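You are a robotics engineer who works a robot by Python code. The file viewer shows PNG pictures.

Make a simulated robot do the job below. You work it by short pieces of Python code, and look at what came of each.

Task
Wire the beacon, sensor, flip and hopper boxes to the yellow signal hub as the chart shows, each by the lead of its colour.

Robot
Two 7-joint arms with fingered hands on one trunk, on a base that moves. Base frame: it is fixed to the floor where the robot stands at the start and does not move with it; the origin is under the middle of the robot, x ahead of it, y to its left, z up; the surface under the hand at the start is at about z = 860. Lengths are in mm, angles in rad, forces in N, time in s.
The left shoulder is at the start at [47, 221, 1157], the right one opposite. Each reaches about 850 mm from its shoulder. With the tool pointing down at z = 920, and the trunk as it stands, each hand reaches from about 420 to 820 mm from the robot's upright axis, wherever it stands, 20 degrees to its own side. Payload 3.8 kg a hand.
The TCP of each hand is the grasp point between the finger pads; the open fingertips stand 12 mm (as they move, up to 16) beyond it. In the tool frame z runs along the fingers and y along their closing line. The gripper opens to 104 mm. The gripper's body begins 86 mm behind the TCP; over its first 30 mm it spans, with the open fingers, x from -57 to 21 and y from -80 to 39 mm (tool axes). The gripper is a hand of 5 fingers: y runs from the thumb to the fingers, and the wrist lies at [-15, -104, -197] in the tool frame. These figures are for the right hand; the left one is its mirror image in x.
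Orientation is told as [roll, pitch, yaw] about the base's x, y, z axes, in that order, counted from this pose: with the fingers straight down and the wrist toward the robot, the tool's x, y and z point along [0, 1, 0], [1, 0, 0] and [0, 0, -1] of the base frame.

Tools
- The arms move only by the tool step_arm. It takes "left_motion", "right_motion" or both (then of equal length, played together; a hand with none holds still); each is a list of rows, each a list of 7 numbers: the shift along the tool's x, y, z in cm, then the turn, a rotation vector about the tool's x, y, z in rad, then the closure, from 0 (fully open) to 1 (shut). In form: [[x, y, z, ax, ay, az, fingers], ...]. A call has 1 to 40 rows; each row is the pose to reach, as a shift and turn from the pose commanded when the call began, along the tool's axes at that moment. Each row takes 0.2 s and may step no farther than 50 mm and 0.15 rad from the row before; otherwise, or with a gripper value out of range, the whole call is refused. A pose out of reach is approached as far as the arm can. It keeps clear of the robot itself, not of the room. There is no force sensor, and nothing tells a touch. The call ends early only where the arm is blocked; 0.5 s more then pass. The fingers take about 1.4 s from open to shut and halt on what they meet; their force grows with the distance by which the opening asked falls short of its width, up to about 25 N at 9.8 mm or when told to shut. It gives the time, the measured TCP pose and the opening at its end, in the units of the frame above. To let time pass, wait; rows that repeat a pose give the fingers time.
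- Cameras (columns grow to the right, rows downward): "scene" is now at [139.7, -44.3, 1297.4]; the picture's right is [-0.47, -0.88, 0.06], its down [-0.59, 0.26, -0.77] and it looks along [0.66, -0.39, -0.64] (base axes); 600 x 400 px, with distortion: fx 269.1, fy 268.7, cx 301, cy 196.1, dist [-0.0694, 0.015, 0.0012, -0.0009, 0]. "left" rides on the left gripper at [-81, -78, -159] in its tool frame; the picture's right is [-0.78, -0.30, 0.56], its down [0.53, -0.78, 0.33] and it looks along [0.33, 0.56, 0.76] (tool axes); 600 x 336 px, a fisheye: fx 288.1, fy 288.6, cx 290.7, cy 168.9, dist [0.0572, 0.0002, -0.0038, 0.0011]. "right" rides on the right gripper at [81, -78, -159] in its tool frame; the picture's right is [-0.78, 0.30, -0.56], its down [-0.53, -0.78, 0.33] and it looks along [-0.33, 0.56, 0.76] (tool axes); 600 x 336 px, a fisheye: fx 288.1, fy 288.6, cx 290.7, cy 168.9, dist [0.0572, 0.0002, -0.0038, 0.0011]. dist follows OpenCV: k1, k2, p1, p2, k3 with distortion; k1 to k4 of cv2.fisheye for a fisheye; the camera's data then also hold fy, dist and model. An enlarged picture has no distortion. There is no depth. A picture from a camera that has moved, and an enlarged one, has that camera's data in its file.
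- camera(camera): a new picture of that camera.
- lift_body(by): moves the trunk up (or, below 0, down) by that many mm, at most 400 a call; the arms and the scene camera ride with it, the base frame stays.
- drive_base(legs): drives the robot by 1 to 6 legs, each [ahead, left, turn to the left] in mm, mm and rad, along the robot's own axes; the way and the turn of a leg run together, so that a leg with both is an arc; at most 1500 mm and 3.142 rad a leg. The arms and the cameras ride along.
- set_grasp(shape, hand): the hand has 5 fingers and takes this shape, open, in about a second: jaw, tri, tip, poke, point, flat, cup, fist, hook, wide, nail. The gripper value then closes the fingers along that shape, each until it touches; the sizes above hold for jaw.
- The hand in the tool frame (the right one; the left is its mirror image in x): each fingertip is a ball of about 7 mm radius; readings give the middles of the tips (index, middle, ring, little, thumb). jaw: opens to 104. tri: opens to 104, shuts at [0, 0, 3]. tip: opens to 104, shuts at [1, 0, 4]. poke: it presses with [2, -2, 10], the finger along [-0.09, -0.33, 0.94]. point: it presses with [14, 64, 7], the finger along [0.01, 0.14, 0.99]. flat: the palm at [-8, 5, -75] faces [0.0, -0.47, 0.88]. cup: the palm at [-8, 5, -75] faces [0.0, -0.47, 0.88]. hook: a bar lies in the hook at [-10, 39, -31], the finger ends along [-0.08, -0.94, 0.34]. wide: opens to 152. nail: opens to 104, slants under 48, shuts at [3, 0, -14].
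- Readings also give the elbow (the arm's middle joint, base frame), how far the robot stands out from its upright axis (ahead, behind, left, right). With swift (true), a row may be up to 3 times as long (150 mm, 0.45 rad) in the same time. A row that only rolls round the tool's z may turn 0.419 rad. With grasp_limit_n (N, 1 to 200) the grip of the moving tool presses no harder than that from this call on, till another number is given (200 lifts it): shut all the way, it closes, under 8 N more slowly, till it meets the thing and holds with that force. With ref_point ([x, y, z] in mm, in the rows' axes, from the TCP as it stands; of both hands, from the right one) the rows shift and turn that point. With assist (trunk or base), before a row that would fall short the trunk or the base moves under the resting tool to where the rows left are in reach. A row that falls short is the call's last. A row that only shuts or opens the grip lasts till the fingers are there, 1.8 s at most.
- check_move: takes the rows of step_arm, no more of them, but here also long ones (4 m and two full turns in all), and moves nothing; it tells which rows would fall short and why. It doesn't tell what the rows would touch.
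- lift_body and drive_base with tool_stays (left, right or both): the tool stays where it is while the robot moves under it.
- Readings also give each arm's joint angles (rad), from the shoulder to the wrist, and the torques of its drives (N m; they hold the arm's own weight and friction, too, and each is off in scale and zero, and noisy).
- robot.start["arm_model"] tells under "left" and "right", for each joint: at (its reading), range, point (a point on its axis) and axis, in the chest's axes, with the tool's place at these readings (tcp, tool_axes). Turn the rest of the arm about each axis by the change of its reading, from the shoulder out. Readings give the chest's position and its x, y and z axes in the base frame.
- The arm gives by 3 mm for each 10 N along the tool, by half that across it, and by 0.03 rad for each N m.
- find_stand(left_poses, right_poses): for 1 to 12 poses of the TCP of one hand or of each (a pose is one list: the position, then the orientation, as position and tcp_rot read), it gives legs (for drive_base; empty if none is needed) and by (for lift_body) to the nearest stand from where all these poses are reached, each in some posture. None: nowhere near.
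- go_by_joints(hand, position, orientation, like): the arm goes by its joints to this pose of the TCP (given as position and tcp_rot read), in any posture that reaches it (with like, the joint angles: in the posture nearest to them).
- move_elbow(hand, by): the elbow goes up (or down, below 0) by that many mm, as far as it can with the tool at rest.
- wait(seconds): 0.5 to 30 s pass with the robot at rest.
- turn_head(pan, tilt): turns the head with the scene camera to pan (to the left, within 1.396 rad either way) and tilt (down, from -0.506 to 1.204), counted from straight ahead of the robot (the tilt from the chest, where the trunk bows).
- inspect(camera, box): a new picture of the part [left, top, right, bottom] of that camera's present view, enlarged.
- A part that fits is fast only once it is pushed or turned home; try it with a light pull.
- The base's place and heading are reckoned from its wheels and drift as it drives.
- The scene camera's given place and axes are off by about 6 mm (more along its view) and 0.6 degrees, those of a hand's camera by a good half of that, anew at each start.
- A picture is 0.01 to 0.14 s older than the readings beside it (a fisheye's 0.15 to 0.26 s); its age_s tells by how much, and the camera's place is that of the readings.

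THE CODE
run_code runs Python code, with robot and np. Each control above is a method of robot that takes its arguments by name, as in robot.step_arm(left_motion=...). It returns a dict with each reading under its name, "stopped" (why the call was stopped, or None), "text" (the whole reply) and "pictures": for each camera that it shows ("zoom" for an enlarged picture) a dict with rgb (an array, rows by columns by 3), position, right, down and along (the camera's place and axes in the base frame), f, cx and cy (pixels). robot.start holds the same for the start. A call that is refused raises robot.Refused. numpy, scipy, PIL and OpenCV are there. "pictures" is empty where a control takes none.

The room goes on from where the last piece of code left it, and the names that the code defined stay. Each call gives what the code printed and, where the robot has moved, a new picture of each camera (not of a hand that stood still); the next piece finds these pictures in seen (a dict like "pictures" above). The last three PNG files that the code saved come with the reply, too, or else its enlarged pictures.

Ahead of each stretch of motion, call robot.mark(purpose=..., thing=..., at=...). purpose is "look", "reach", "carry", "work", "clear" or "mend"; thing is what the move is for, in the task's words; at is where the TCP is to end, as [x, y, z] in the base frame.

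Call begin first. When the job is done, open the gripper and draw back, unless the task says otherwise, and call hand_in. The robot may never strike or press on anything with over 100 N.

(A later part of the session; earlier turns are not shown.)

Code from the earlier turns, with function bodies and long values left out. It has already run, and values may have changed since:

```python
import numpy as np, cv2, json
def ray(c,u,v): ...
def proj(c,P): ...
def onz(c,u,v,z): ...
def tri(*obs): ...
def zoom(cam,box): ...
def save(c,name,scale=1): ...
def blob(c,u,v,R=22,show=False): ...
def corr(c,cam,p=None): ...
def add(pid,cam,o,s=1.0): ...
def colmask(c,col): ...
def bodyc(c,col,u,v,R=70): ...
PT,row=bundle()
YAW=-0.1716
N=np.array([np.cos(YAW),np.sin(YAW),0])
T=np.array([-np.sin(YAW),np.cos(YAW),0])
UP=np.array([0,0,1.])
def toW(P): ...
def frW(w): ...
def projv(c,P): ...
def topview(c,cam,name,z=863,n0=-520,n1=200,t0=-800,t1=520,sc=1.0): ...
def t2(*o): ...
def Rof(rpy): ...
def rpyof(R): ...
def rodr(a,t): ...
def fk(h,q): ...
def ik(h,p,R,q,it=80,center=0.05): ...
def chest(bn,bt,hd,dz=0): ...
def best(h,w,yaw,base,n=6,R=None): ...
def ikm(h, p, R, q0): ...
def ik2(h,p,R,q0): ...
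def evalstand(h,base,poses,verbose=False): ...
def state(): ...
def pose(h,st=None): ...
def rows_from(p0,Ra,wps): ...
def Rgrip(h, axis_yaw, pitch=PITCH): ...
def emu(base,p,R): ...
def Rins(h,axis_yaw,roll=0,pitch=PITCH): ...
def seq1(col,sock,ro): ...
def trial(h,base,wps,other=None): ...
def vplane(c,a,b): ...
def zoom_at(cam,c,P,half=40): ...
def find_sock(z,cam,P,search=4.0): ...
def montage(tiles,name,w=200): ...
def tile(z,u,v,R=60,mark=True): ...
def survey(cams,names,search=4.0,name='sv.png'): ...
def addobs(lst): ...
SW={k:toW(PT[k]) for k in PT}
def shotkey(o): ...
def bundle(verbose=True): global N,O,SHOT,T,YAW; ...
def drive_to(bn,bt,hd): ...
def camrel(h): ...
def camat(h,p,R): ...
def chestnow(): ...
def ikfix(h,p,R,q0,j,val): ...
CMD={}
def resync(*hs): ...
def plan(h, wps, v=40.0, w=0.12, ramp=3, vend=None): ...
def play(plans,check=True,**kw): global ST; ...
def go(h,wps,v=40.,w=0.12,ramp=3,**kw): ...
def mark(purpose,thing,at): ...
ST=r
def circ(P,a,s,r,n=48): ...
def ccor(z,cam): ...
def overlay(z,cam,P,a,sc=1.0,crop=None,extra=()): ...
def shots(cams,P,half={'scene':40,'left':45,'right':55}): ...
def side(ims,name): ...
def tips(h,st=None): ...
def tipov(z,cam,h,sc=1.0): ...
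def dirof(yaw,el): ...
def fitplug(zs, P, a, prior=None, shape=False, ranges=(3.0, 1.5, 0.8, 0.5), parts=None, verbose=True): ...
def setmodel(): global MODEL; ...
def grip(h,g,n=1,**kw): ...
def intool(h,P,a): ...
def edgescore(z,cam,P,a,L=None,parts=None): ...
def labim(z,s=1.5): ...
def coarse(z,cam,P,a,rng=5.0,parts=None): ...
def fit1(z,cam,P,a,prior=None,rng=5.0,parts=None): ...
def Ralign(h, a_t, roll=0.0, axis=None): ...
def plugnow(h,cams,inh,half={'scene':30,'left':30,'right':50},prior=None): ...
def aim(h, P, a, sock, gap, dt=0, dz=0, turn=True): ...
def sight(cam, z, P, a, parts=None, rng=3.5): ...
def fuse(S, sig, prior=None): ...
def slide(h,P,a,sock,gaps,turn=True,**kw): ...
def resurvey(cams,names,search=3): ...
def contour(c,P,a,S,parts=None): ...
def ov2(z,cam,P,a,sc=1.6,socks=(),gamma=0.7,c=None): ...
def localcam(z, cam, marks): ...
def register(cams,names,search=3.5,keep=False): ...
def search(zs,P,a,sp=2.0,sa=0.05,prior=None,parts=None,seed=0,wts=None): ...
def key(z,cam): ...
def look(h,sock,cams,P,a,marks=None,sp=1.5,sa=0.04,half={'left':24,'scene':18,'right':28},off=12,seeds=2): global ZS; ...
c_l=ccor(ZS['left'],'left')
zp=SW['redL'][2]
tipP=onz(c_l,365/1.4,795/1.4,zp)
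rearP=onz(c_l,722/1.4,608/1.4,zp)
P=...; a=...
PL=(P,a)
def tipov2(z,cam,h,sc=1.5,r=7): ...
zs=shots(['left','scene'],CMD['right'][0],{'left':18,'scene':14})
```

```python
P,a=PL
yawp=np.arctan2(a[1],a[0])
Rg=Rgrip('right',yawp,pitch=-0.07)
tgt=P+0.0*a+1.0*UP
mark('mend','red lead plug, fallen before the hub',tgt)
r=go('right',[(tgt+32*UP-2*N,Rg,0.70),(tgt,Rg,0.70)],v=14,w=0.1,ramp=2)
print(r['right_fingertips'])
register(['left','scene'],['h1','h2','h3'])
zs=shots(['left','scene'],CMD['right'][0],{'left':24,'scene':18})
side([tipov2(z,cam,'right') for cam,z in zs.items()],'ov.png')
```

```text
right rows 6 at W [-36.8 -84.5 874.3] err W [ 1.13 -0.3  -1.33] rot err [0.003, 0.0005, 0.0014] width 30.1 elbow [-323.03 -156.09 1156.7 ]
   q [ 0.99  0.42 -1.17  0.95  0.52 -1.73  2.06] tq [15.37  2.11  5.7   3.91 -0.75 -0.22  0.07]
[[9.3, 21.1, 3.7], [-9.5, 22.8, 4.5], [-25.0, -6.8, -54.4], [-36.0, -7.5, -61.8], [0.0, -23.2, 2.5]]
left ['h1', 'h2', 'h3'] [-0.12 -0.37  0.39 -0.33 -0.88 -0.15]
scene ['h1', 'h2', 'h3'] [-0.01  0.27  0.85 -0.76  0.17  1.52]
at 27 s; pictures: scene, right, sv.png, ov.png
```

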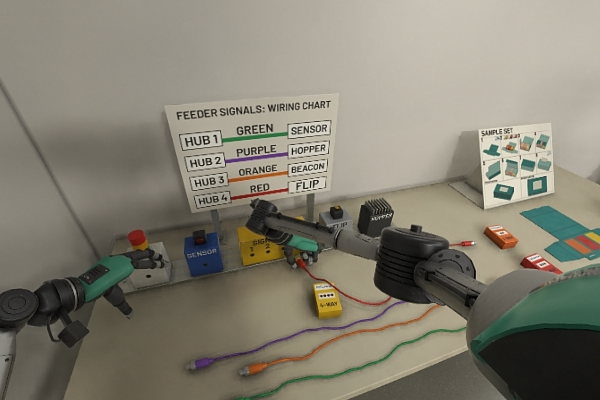

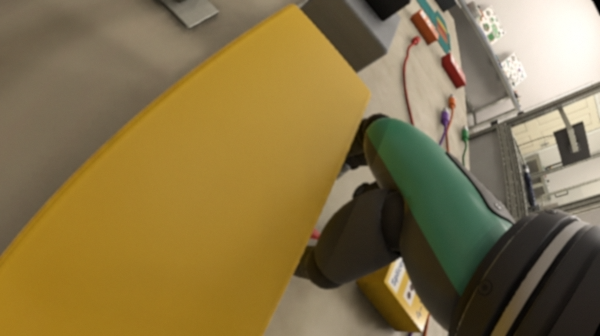

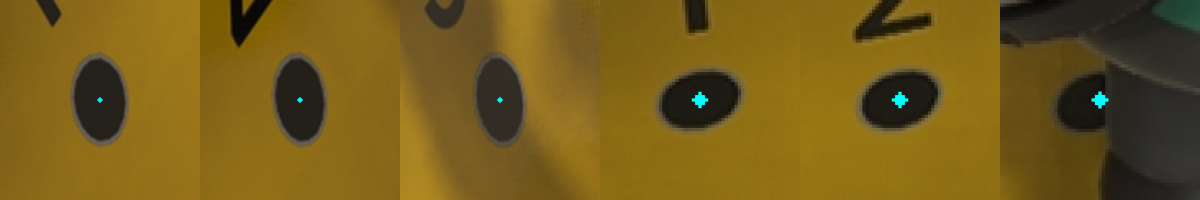

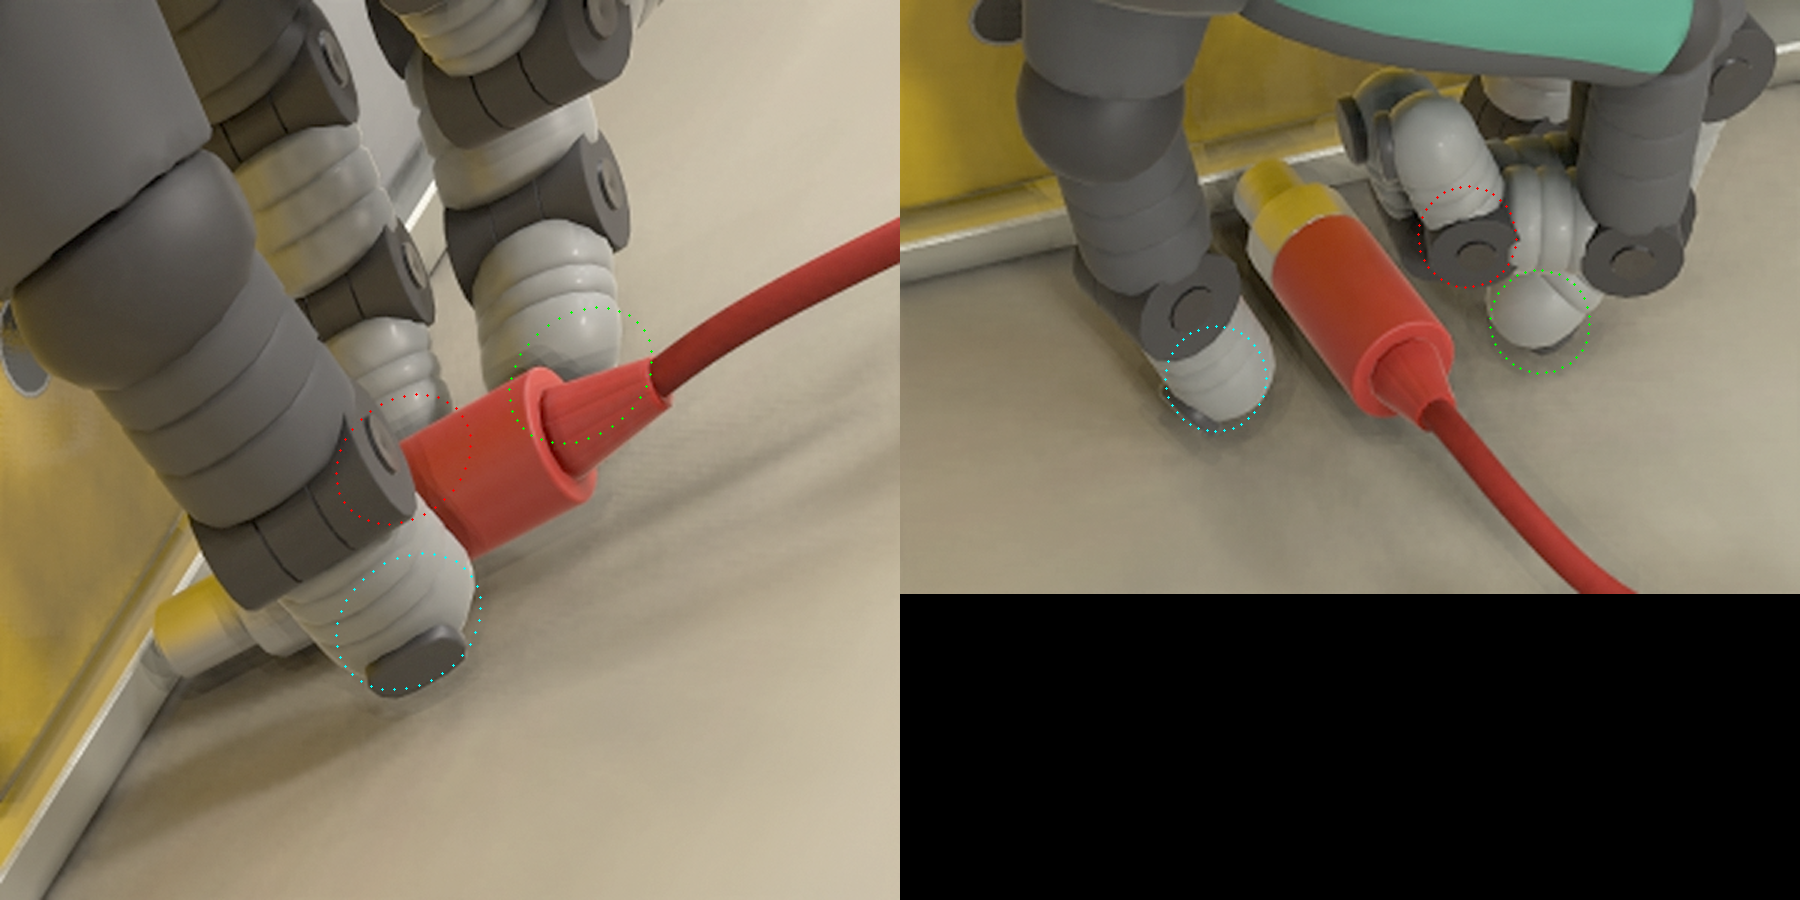

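```python
p,R=CMD['right'];p=p-1.0*UP
r=play({'right':[(p,R,0.76),(p,R,1.0),(p,R,1.0)]},check=False,grasp_limit_n=14);print(r['t'],r['right_fingertips'])
P,a=look('right','h4',['left','scene'],*PL,marks=['h1','h2'],seeds=1,off=4,half={'left':26,'scene':20})
```

```text
right rows 3 at W [-36.5  -84.45 873.9 ] err W [ 1.42 -0.25 -0.73] rot err [0.003, 0.0005, 0.0014] width 12.4 elbow [-321.06 -155.14 1156.4 ]
   q [ 0.99  0.42 -1.17  0.95  0.52 -1.73  2.06] tq [15.88  1.05  6.03  3.5  -0.69 -0.31  0.  ]
28.4 [[7.7, 12.1, 4.9], [-8.5, 11.2, 3.7], [-25.1, -7.0, -59.5], [-35.9, -9.0, -65.0], [0.1, -13.0, 3.7]]
left ['h1', 'h2'] [-0.34 -0.22  0.19  0.02 -0.7  -0.15]
scene ['h1', 'h2'] [ 0.07  0.03 -0.38 -0.47  0.27  0.61]
cands [(array([ -6.25,   7.5 , -38.63]), 0.655)]
left inliers 99 of 126; scene inliers 96 of 126; W [-37.69 -84.93 874.75] yaw-YAW 0.141 el -0.145 {}
TIP - socket [ -6.34   7.44 -38.61] dir% [ 97.96  13.95 -14.49] in commanded tool [ 0.11  0.76 -0.13] [1.   0.02 0.08]
at 28 s; pictures: scene, right, sv.png, ov.png
```

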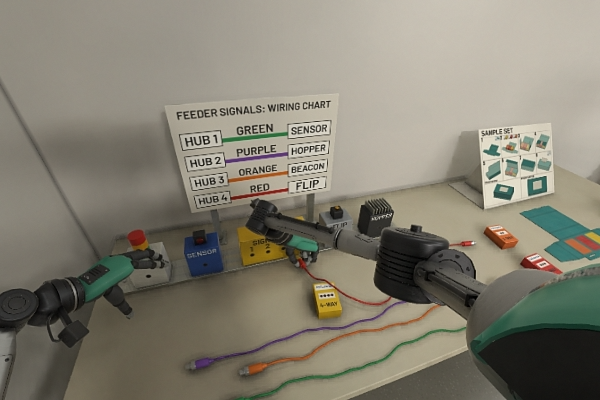

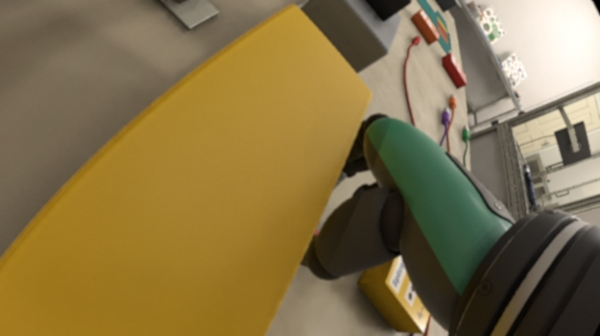

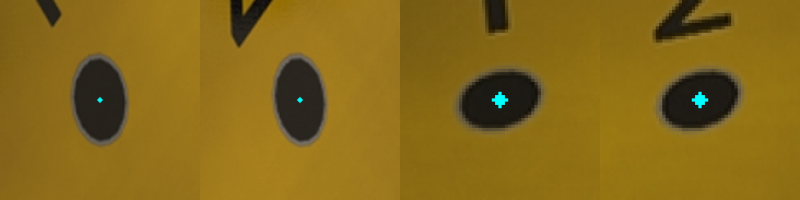

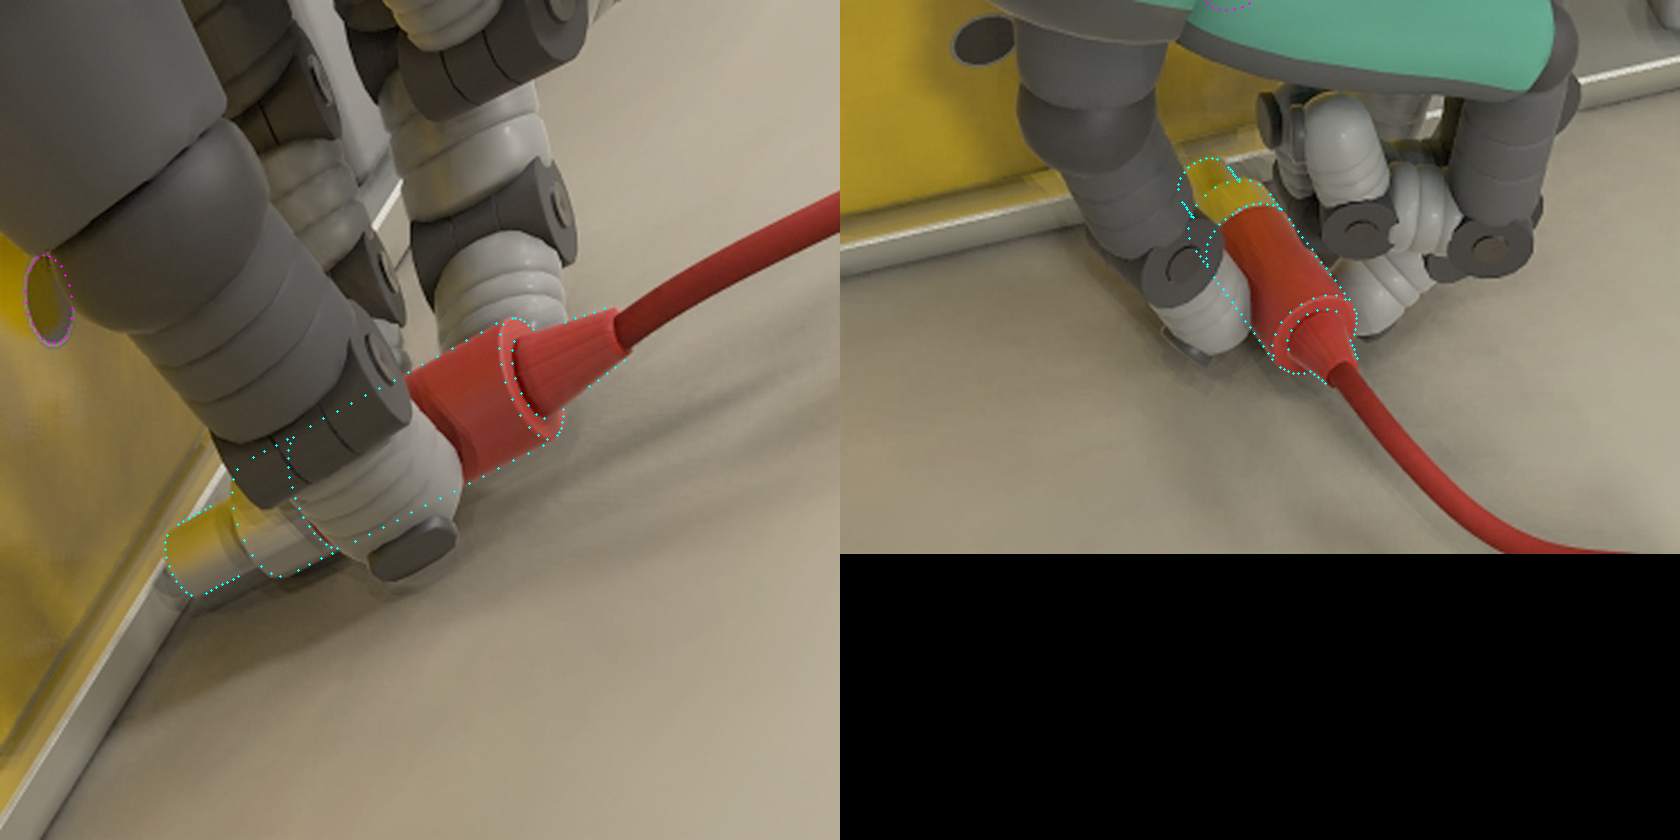

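```python
p1,R1=aim('right',P,a,'h4',3)
mark('carry','red lead plug to hub socket 4',p1)
r=go('right',[(CMD['right'][0]+20*UP-5*N,CMD['right'][1],1),(p1-5*N,R1,1),(p1,R1,1)],v=12,w=0.08,ramp=2);print(r['t'],r['right_fingertips'])
P,a=look('right','h4',['left','scene'],PT['h4']-35*N,N,marks=['h1','h2','h3'],seeds=1)
```

```text
right rows 6 at W [-34.33 -87.01 904.8 ] err W [ 0.79  0.14 -3.78] rot err [-0.0043, 0.0001, 0.0011] width 11.9 elbow [-324.49 -173.2  1159.  ]
   q [ 0.99  0.49 -1.15  1.11  0.5  -1.82  2.27] tq [16.02  1.24  6.19  3.4  -0.78 -0.27 -0.07]
30.0 [[9.2, 12.6, 4.7], [-8.5, 11.2, 3.7], [-24.6, -4.2, -66.1], [-37.1, -5.7, -70.1], [0.1, -13.0, 3.7]]
left ['h1', 'h2', 'h3'] [-0.08 -0.48  0.29 -0.1  -0.65 -0.08]
scene ['h1', 'h2', 'h3'] [ 0.09 -0.02 -0.78 -0.43  0.34  0.44]
cands [(array([-3.88,  1.  ,  0.01]), 0.61)]
left inliers 96 of 126; scene inliers 55 of 126; W [-35.95 -87.45 908.05] yaw-YAW 0.012 el 0.020 {}
TIP - socket [-3.95  0.84 -0.04] dir% [99.97  1.21  1.98] in commanded tool [-0.87  0.28  0.46] [1.   0.   0.06]
at 30 s; pictures: scene, right, sv.png, ov.png
```

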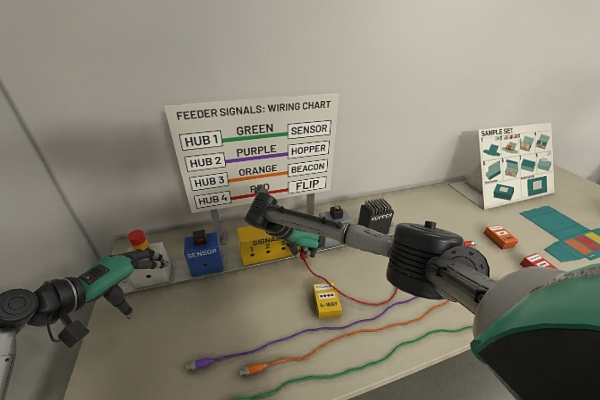

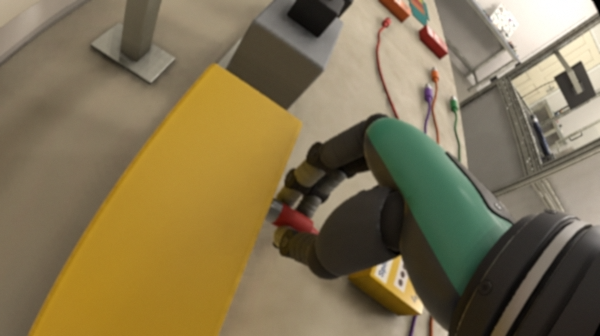

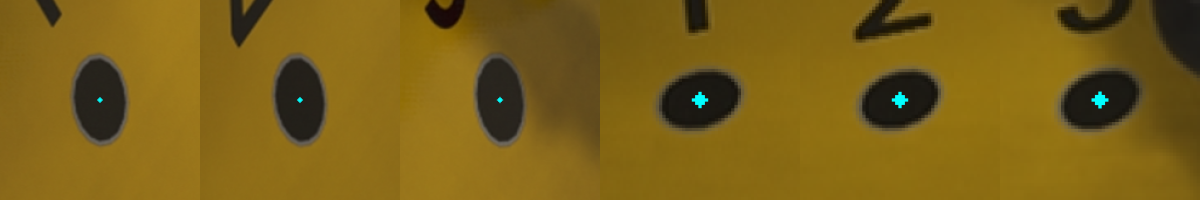

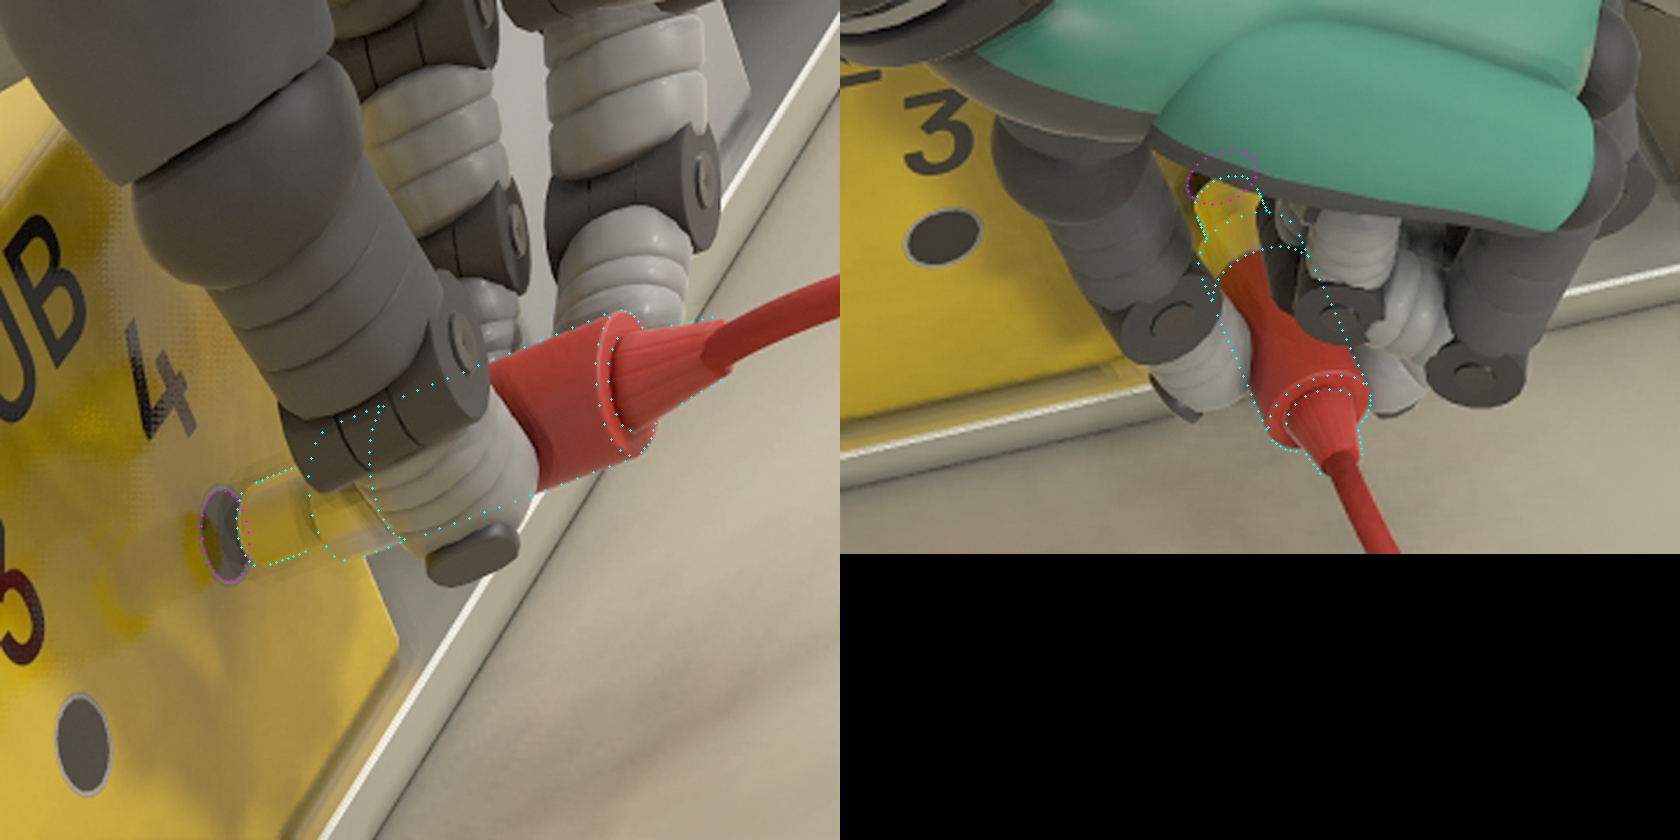

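```python
P,a=look('right','h4',['left','scene'],P,a,marks=['h1','h2','h3'],seeds=1,sp=0.8,sa=0.02)
r=slide('right',P,a,'h4',[2.4,0.9],turn=False);print(r['t'])
P,a=look('right','h4',['left','scene'],PT['h4']-33*N,a,marks=['h1','h2','h3'],seeds=1,sp=1.0,sa=0.025)
```

```text
left ['h1', 'h2', 'h3'] [-0.08 -0.48  0.3  -0.09 -0.66 -0.13]
scene ['h1', 'h2', 'h3'] [ 0.09 -0.02 -0.78 -0.44  0.36  0.53]
cands [(array([-3.88,  1.04,  0.04]), 0.612)]
left inliers 100 of 126; scene inliers 55 of 126; W [-35.94 -87.45 908.04] yaw-YAW 0.013 el 0.020 {}
TIP - socket [-3.94  0.87 -0.04] dir% [99.97  1.3   1.99] in commanded tool [-0.86  0.28  0.47] [1.   0.   0.06]
right rows 2 at W [-30.94 -88.34 906.3 ] err W [ 1.13 -0.33 -2.32] rot err [-0.0043, 0.0021, 0.0011] width 11.9 elbow [-326.37 -172.92 1161.8 ]
   q [ 0.99  0.48 -1.15  1.1   0.5  -1.81  2.27] tq [16.31  1.39  6.25  3.46 -0.77 -0.33  0.  ]
30.7
left ['h1', 'h2', 'h3'] [-0.12 -0.38  0.3  -0.16 -0.79 -0.31]
scene ['h1', 'h2', 'h3'] [ 0.1  -0.01 -0.8  -0.49  0.39  0.6 ]
cands [(array([-1.04, -0.18, -0.33]), 0.613)]
left inliers 96 of 126; scene inliers 74 of 126; W [-33.23 -88.25 907.9 ] yaw-YAW 0.010 el 0.018 {}
TIP - socket [-1.24 -0.02 -0.24] dir% [99.98  1.04  1.84] in commanded tool [-1.21  0.2   0.64] [1.   0.01 0.06]
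at 31 s; pictures: scene, sv.png, ov.png
```

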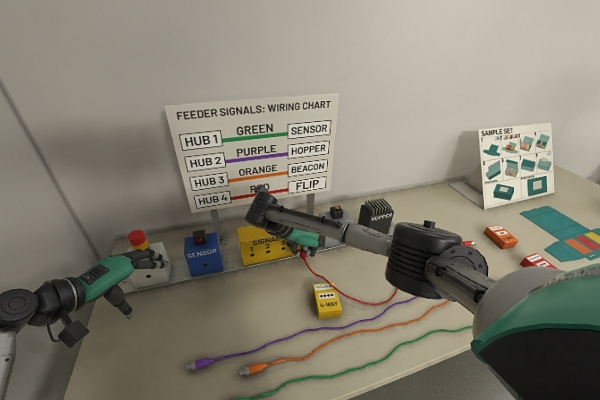

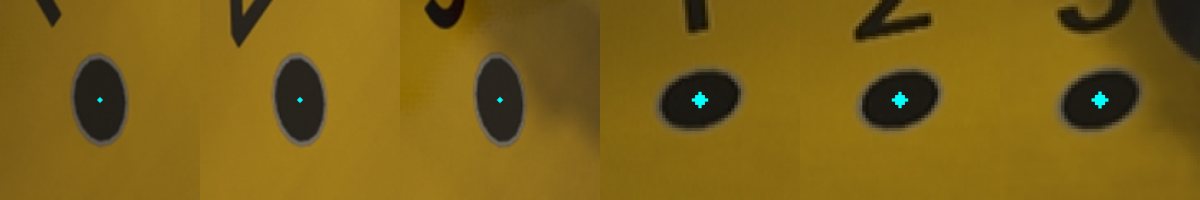

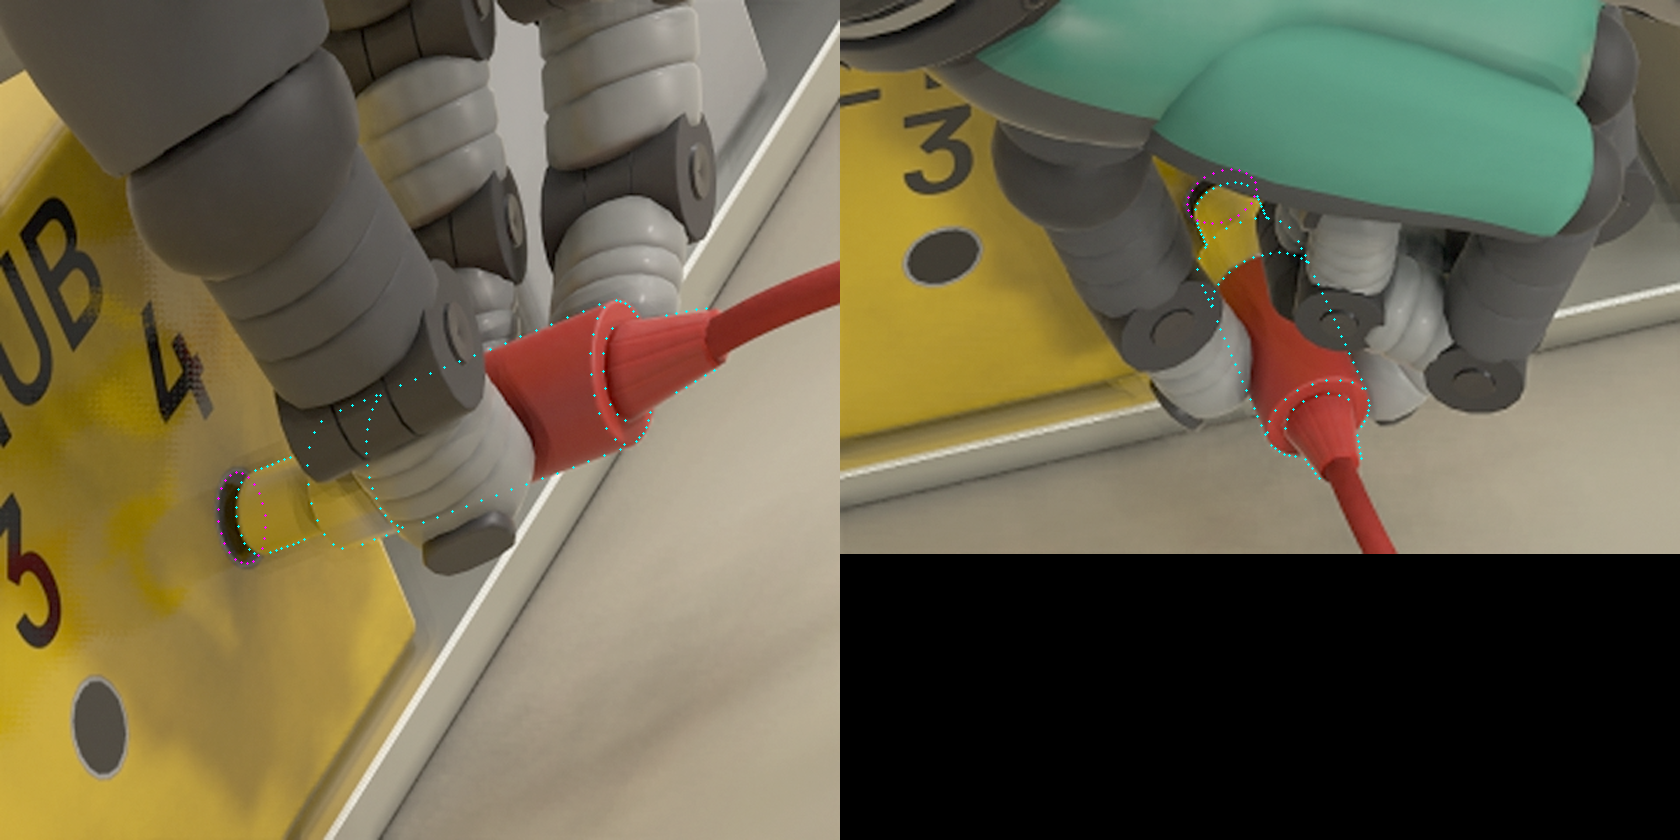

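```python
r=slide('right',P,a,'h4',[0.3,-1.2,-3.0],turn=False,dz=0.1);print(r['t'])
P,a=look('right','h4',['left','scene'],PT['h4']-30.5*N,a,marks=['h1','h2','h3'],seeds=1,sp=1.5,sa=0.03)
```

```text
right rows 3 at W [-27.07 -87.26 907.4 ] err W [ 0.77  0.75 -1.56] rot err [-0.0043, 0.0021, 0.0011] width 11.9 elbow [-320.09 -171.11 1161.2 ]
   q [ 1.    0.47 -1.15  1.08  0.5  -1.81  2.26] tq [16.99  0.95  6.37  3.62 -1.01  0.15  0.05]
31.6
left ['h1', 'h2', 'h3'] [-0.23 -0.19  0.31 -0.28 -0.9  -0.33]
scene ['h1', 'h2', 'h3'] [ 0.07 -0.03 -0.82 -0.39  0.28  0.43]
cands [(array([ 1.96, -0.06, -0.03]), 0.61)]
left inliers 96 of 126; scene inliers 70 of 126; W [-30.19 -88.03 908.03] yaw-YAW 0.005 el 0.022 {}
TIP - socket [1.81 0.03 0.01] dir% [99.98  0.49  2.18] in commanded tool [-2.41 -0.02  0.74] [1.   0.01 0.05]
at 32 s; pictures: scene, sv.png, ov.png
```

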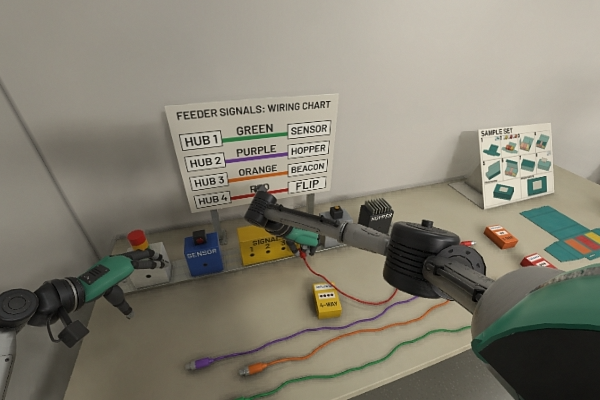

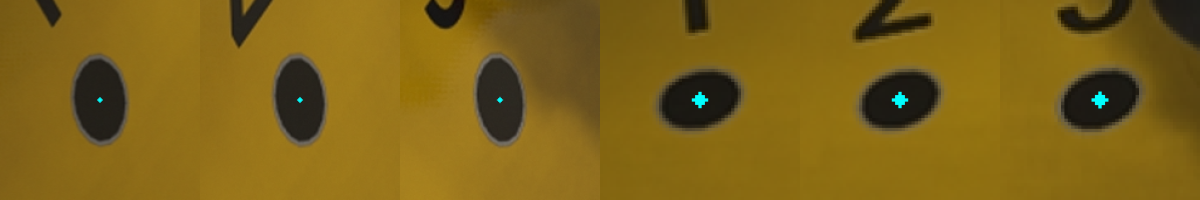

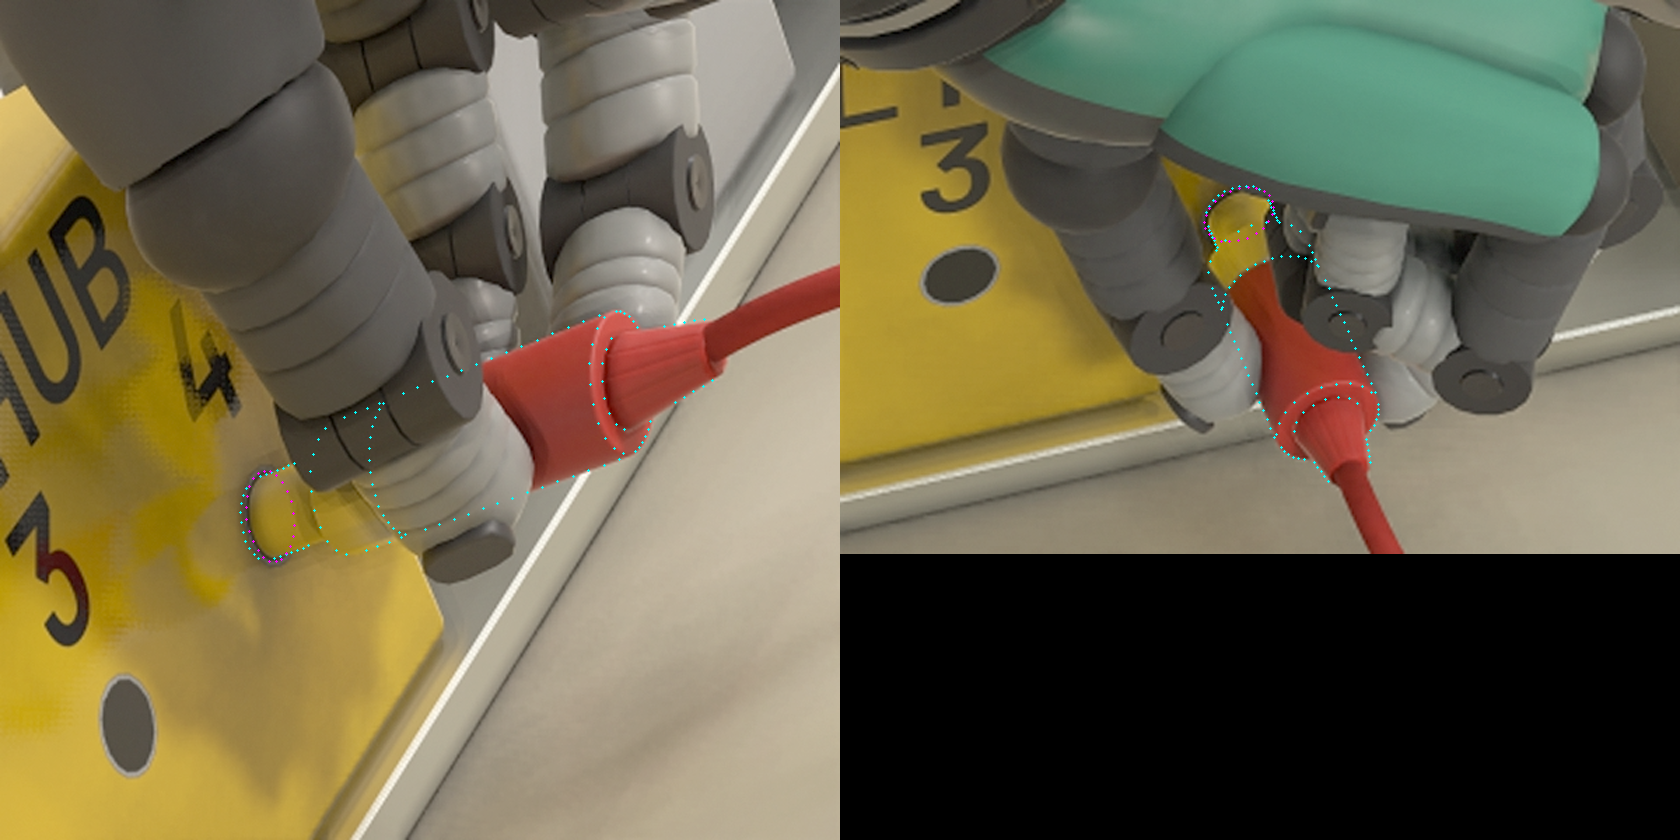

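```python
r=slide('right',P,a,'h4',[-4,-6.5,-9,-11,-12.5],turn=False);print(r['t'],r['right_fingertips'])
P,a=look('right','h4',['left','scene'],PT['h4']-23*N,a,marks=['h1','h2','h3'],seeds=2,sp=2.5,sa=0.03)
```

```text
right rows 5 at W [-20.81 -89.41 907.  ] err W [-3.66 -1.37 -1.95] rot err [-0.0054, 0.0061, -0.001] width 10.9 elbow [-316.14 -161.18 1164.6 ]
   q [ 1.02  0.44 -1.15  1.    0.5  -1.78  2.23] tq [20.69  0.73  7.15  4.15 -2.07  1.68  0.39]
32.9 [[9.1, 10.6, 3.9], [-8.4, 12.1, 4.1], [-24.6, -4.2, -66.1], [-37.1, -5.7, -70.1], [-1.4, -13.5, 1.8]]
left ['h1', 'h2', 'h3'] [-0.42 -0.94  0.26  0.29 -0.88  0.25]
scene ['h1', 'h2', 'h3'] [ 0.09 -0.01 -0.71 -0.46  0.36  0.57]
cands [(array([ 7.02, -0.66, -0.11]), 0.551), (array([ 6.99, -0.73, -0.16]), 0.549)]
left inliers 80 of 126; scene inliers 78 of 126; W [-25.1  -89.53 908.55] yaw-YAW 0.043 el 0.003 {}
TIP - socket [ 6.87 -0.27 -0.09] dir% [99.91  4.26  0.26] in commanded tool [-7.99  1.36 -0.19] [ 1.   -0.03  0.07]
at 33 s; pictures: scene, right, sv.png, ov.png
```

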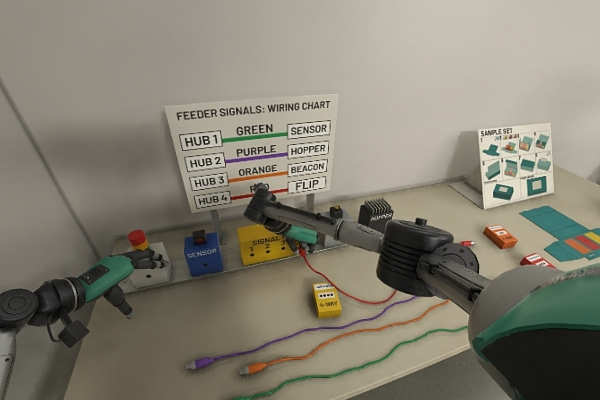

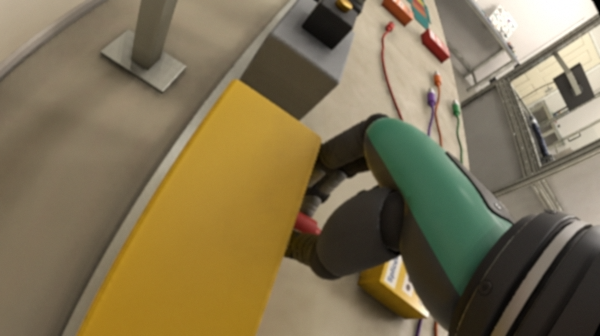

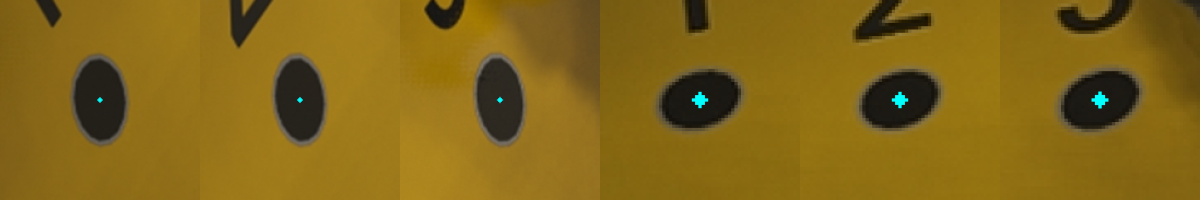

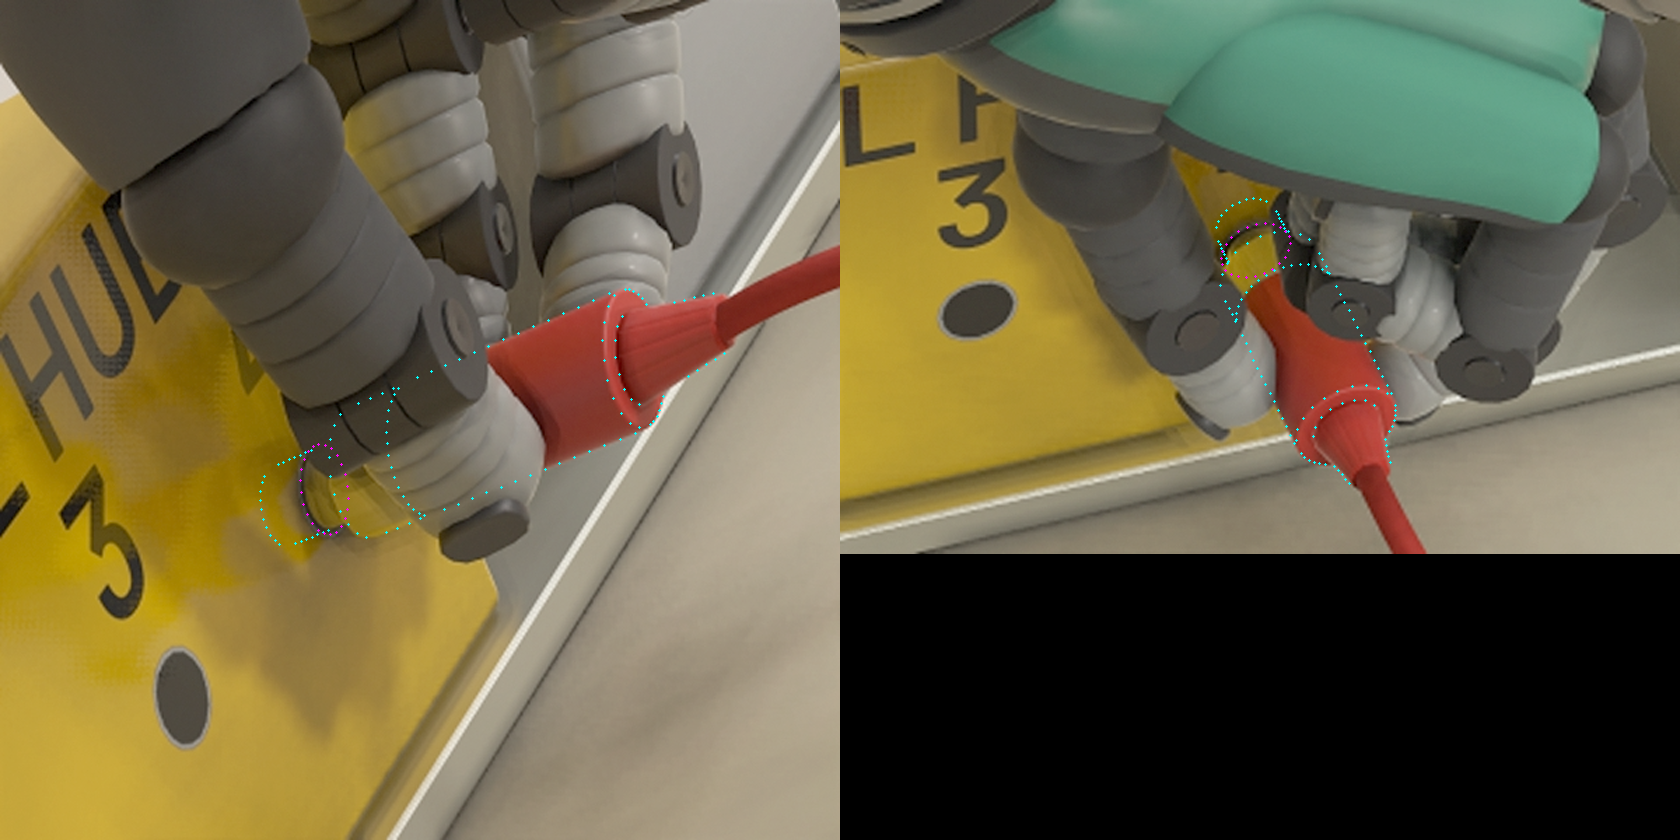

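```python
def wrench(h,tq0,st=None,pt=None):
    st=ST if st is None else st
    cp,cR=np.array(st['chest position']),np.array(st['chest axes']).T
    p,R,pts,axs=fk(h,np.array(st[h+'_joint angles']))
    J=np.cross(axs,p-pts)/1000@cR.T@np.array([N,T,UP]).T
    d=np.array(st[h+'_joint torques'])-tq0;w=1/np.array([.7,.6,.4,.3,.1,.08,.05])
    F=np.linalg.lstsq(J*w[:,None],d*w,rcond=None)[0]
    return F,d-J@F
TQ0=np.array([16.3,1.35,6.25,3.45,-0.77,-0.3,-0.02])
print(wrench('right',TQ0))
zs=shots(['left','scene','right'],CMD['right'][0]+25*UP,{'left':45,'scene':35,'right':90})
side([(255*(z['rgb']/255.)**0.7).astype(np.uint8) for z in zs.values()],'raw.png')
```

```text
(array([10.58,  1.2 ,  0.33]), array([ 0.01, -0.36, -0.5 ,  0.07, -0.01, -0.02,  0.05]))
at 33 s; pictures: raw.png
```

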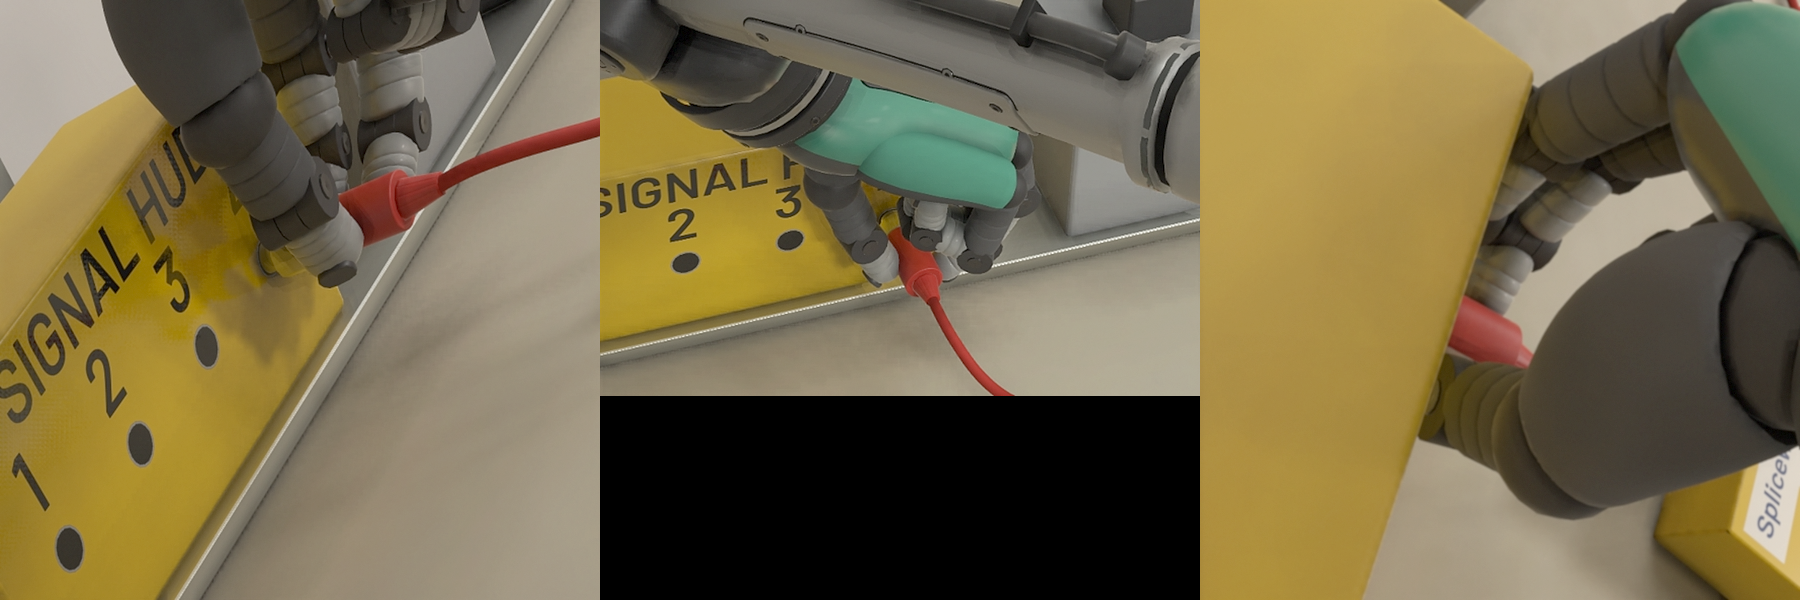

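```python
def push(h,ds,dt=0,dz=0,g=1.0,**kw):
    p,R=CMD[h];n=len(ds)
    return play({h:[(p+d*N+min(1,(i+1)/2)*(dt*T+dz*UP),R,g) for i,d in enumerate(ds)]},**kw)
r=push('right',[2,4,6],dt=1.3);print(r['t'],r['right_fingertips'],wrench('right',TQ0)[0])
P,a=look('right','h4',['left','scene'],PT['h4']-22.5*N,N,marks=['h1','h2','h3'],seeds=2,sp=2.0,sa=0.03)
```

```text
right rows 3 at W [-15.95 -87.03 907.2 ] err W [-4.8  -0.3  -1.75] rot err [-0.0054, 0.0061, -0.001] width 10.9 elbow [-314.43 -155.9  1164.3 ]
   q [ 1.03  0.42 -1.15  0.97  0.49 -1.77  2.22] tq [21.39  0.69  7.27  3.96 -2.26  1.88  0.43]
33.9 [[9.0, 12.2, 3.8], [-8.8, 11.3, 2.7], [-24.6, -4.2, -66.1], [-37.1, -5.7, -70.1], [-1.6, -12.9, 2.6]] [11.85  0.93  0.35]
left ['h1', 'h2', 'h3'] [-0.62 -0.7   0.4   0.01 -1.27  0.34]
scene ['h1', 'h2', 'h3'] [ 0.08  0.01 -0.69 -0.5   0.29  0.48]
cands [(array([11.51, -0.49, -0.39]), 0.539), (array([11.48, -0.5 , -0.43]), 0.539)]
left inliers 77 of 126; scene inliers 87 of 126; W [-20.6  -88.02 908.72] yaw-YAW -0.006 el -0.008 {}
TIP - socket [11.41 -0.31 -0.25] dir% [100.    -0.58  -0.79] in commanded tool [-9.46  1.13 -0.47] [1.   0.02 0.08]
at 34 s; pictures: scene, right, sv.png, ov.png
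```

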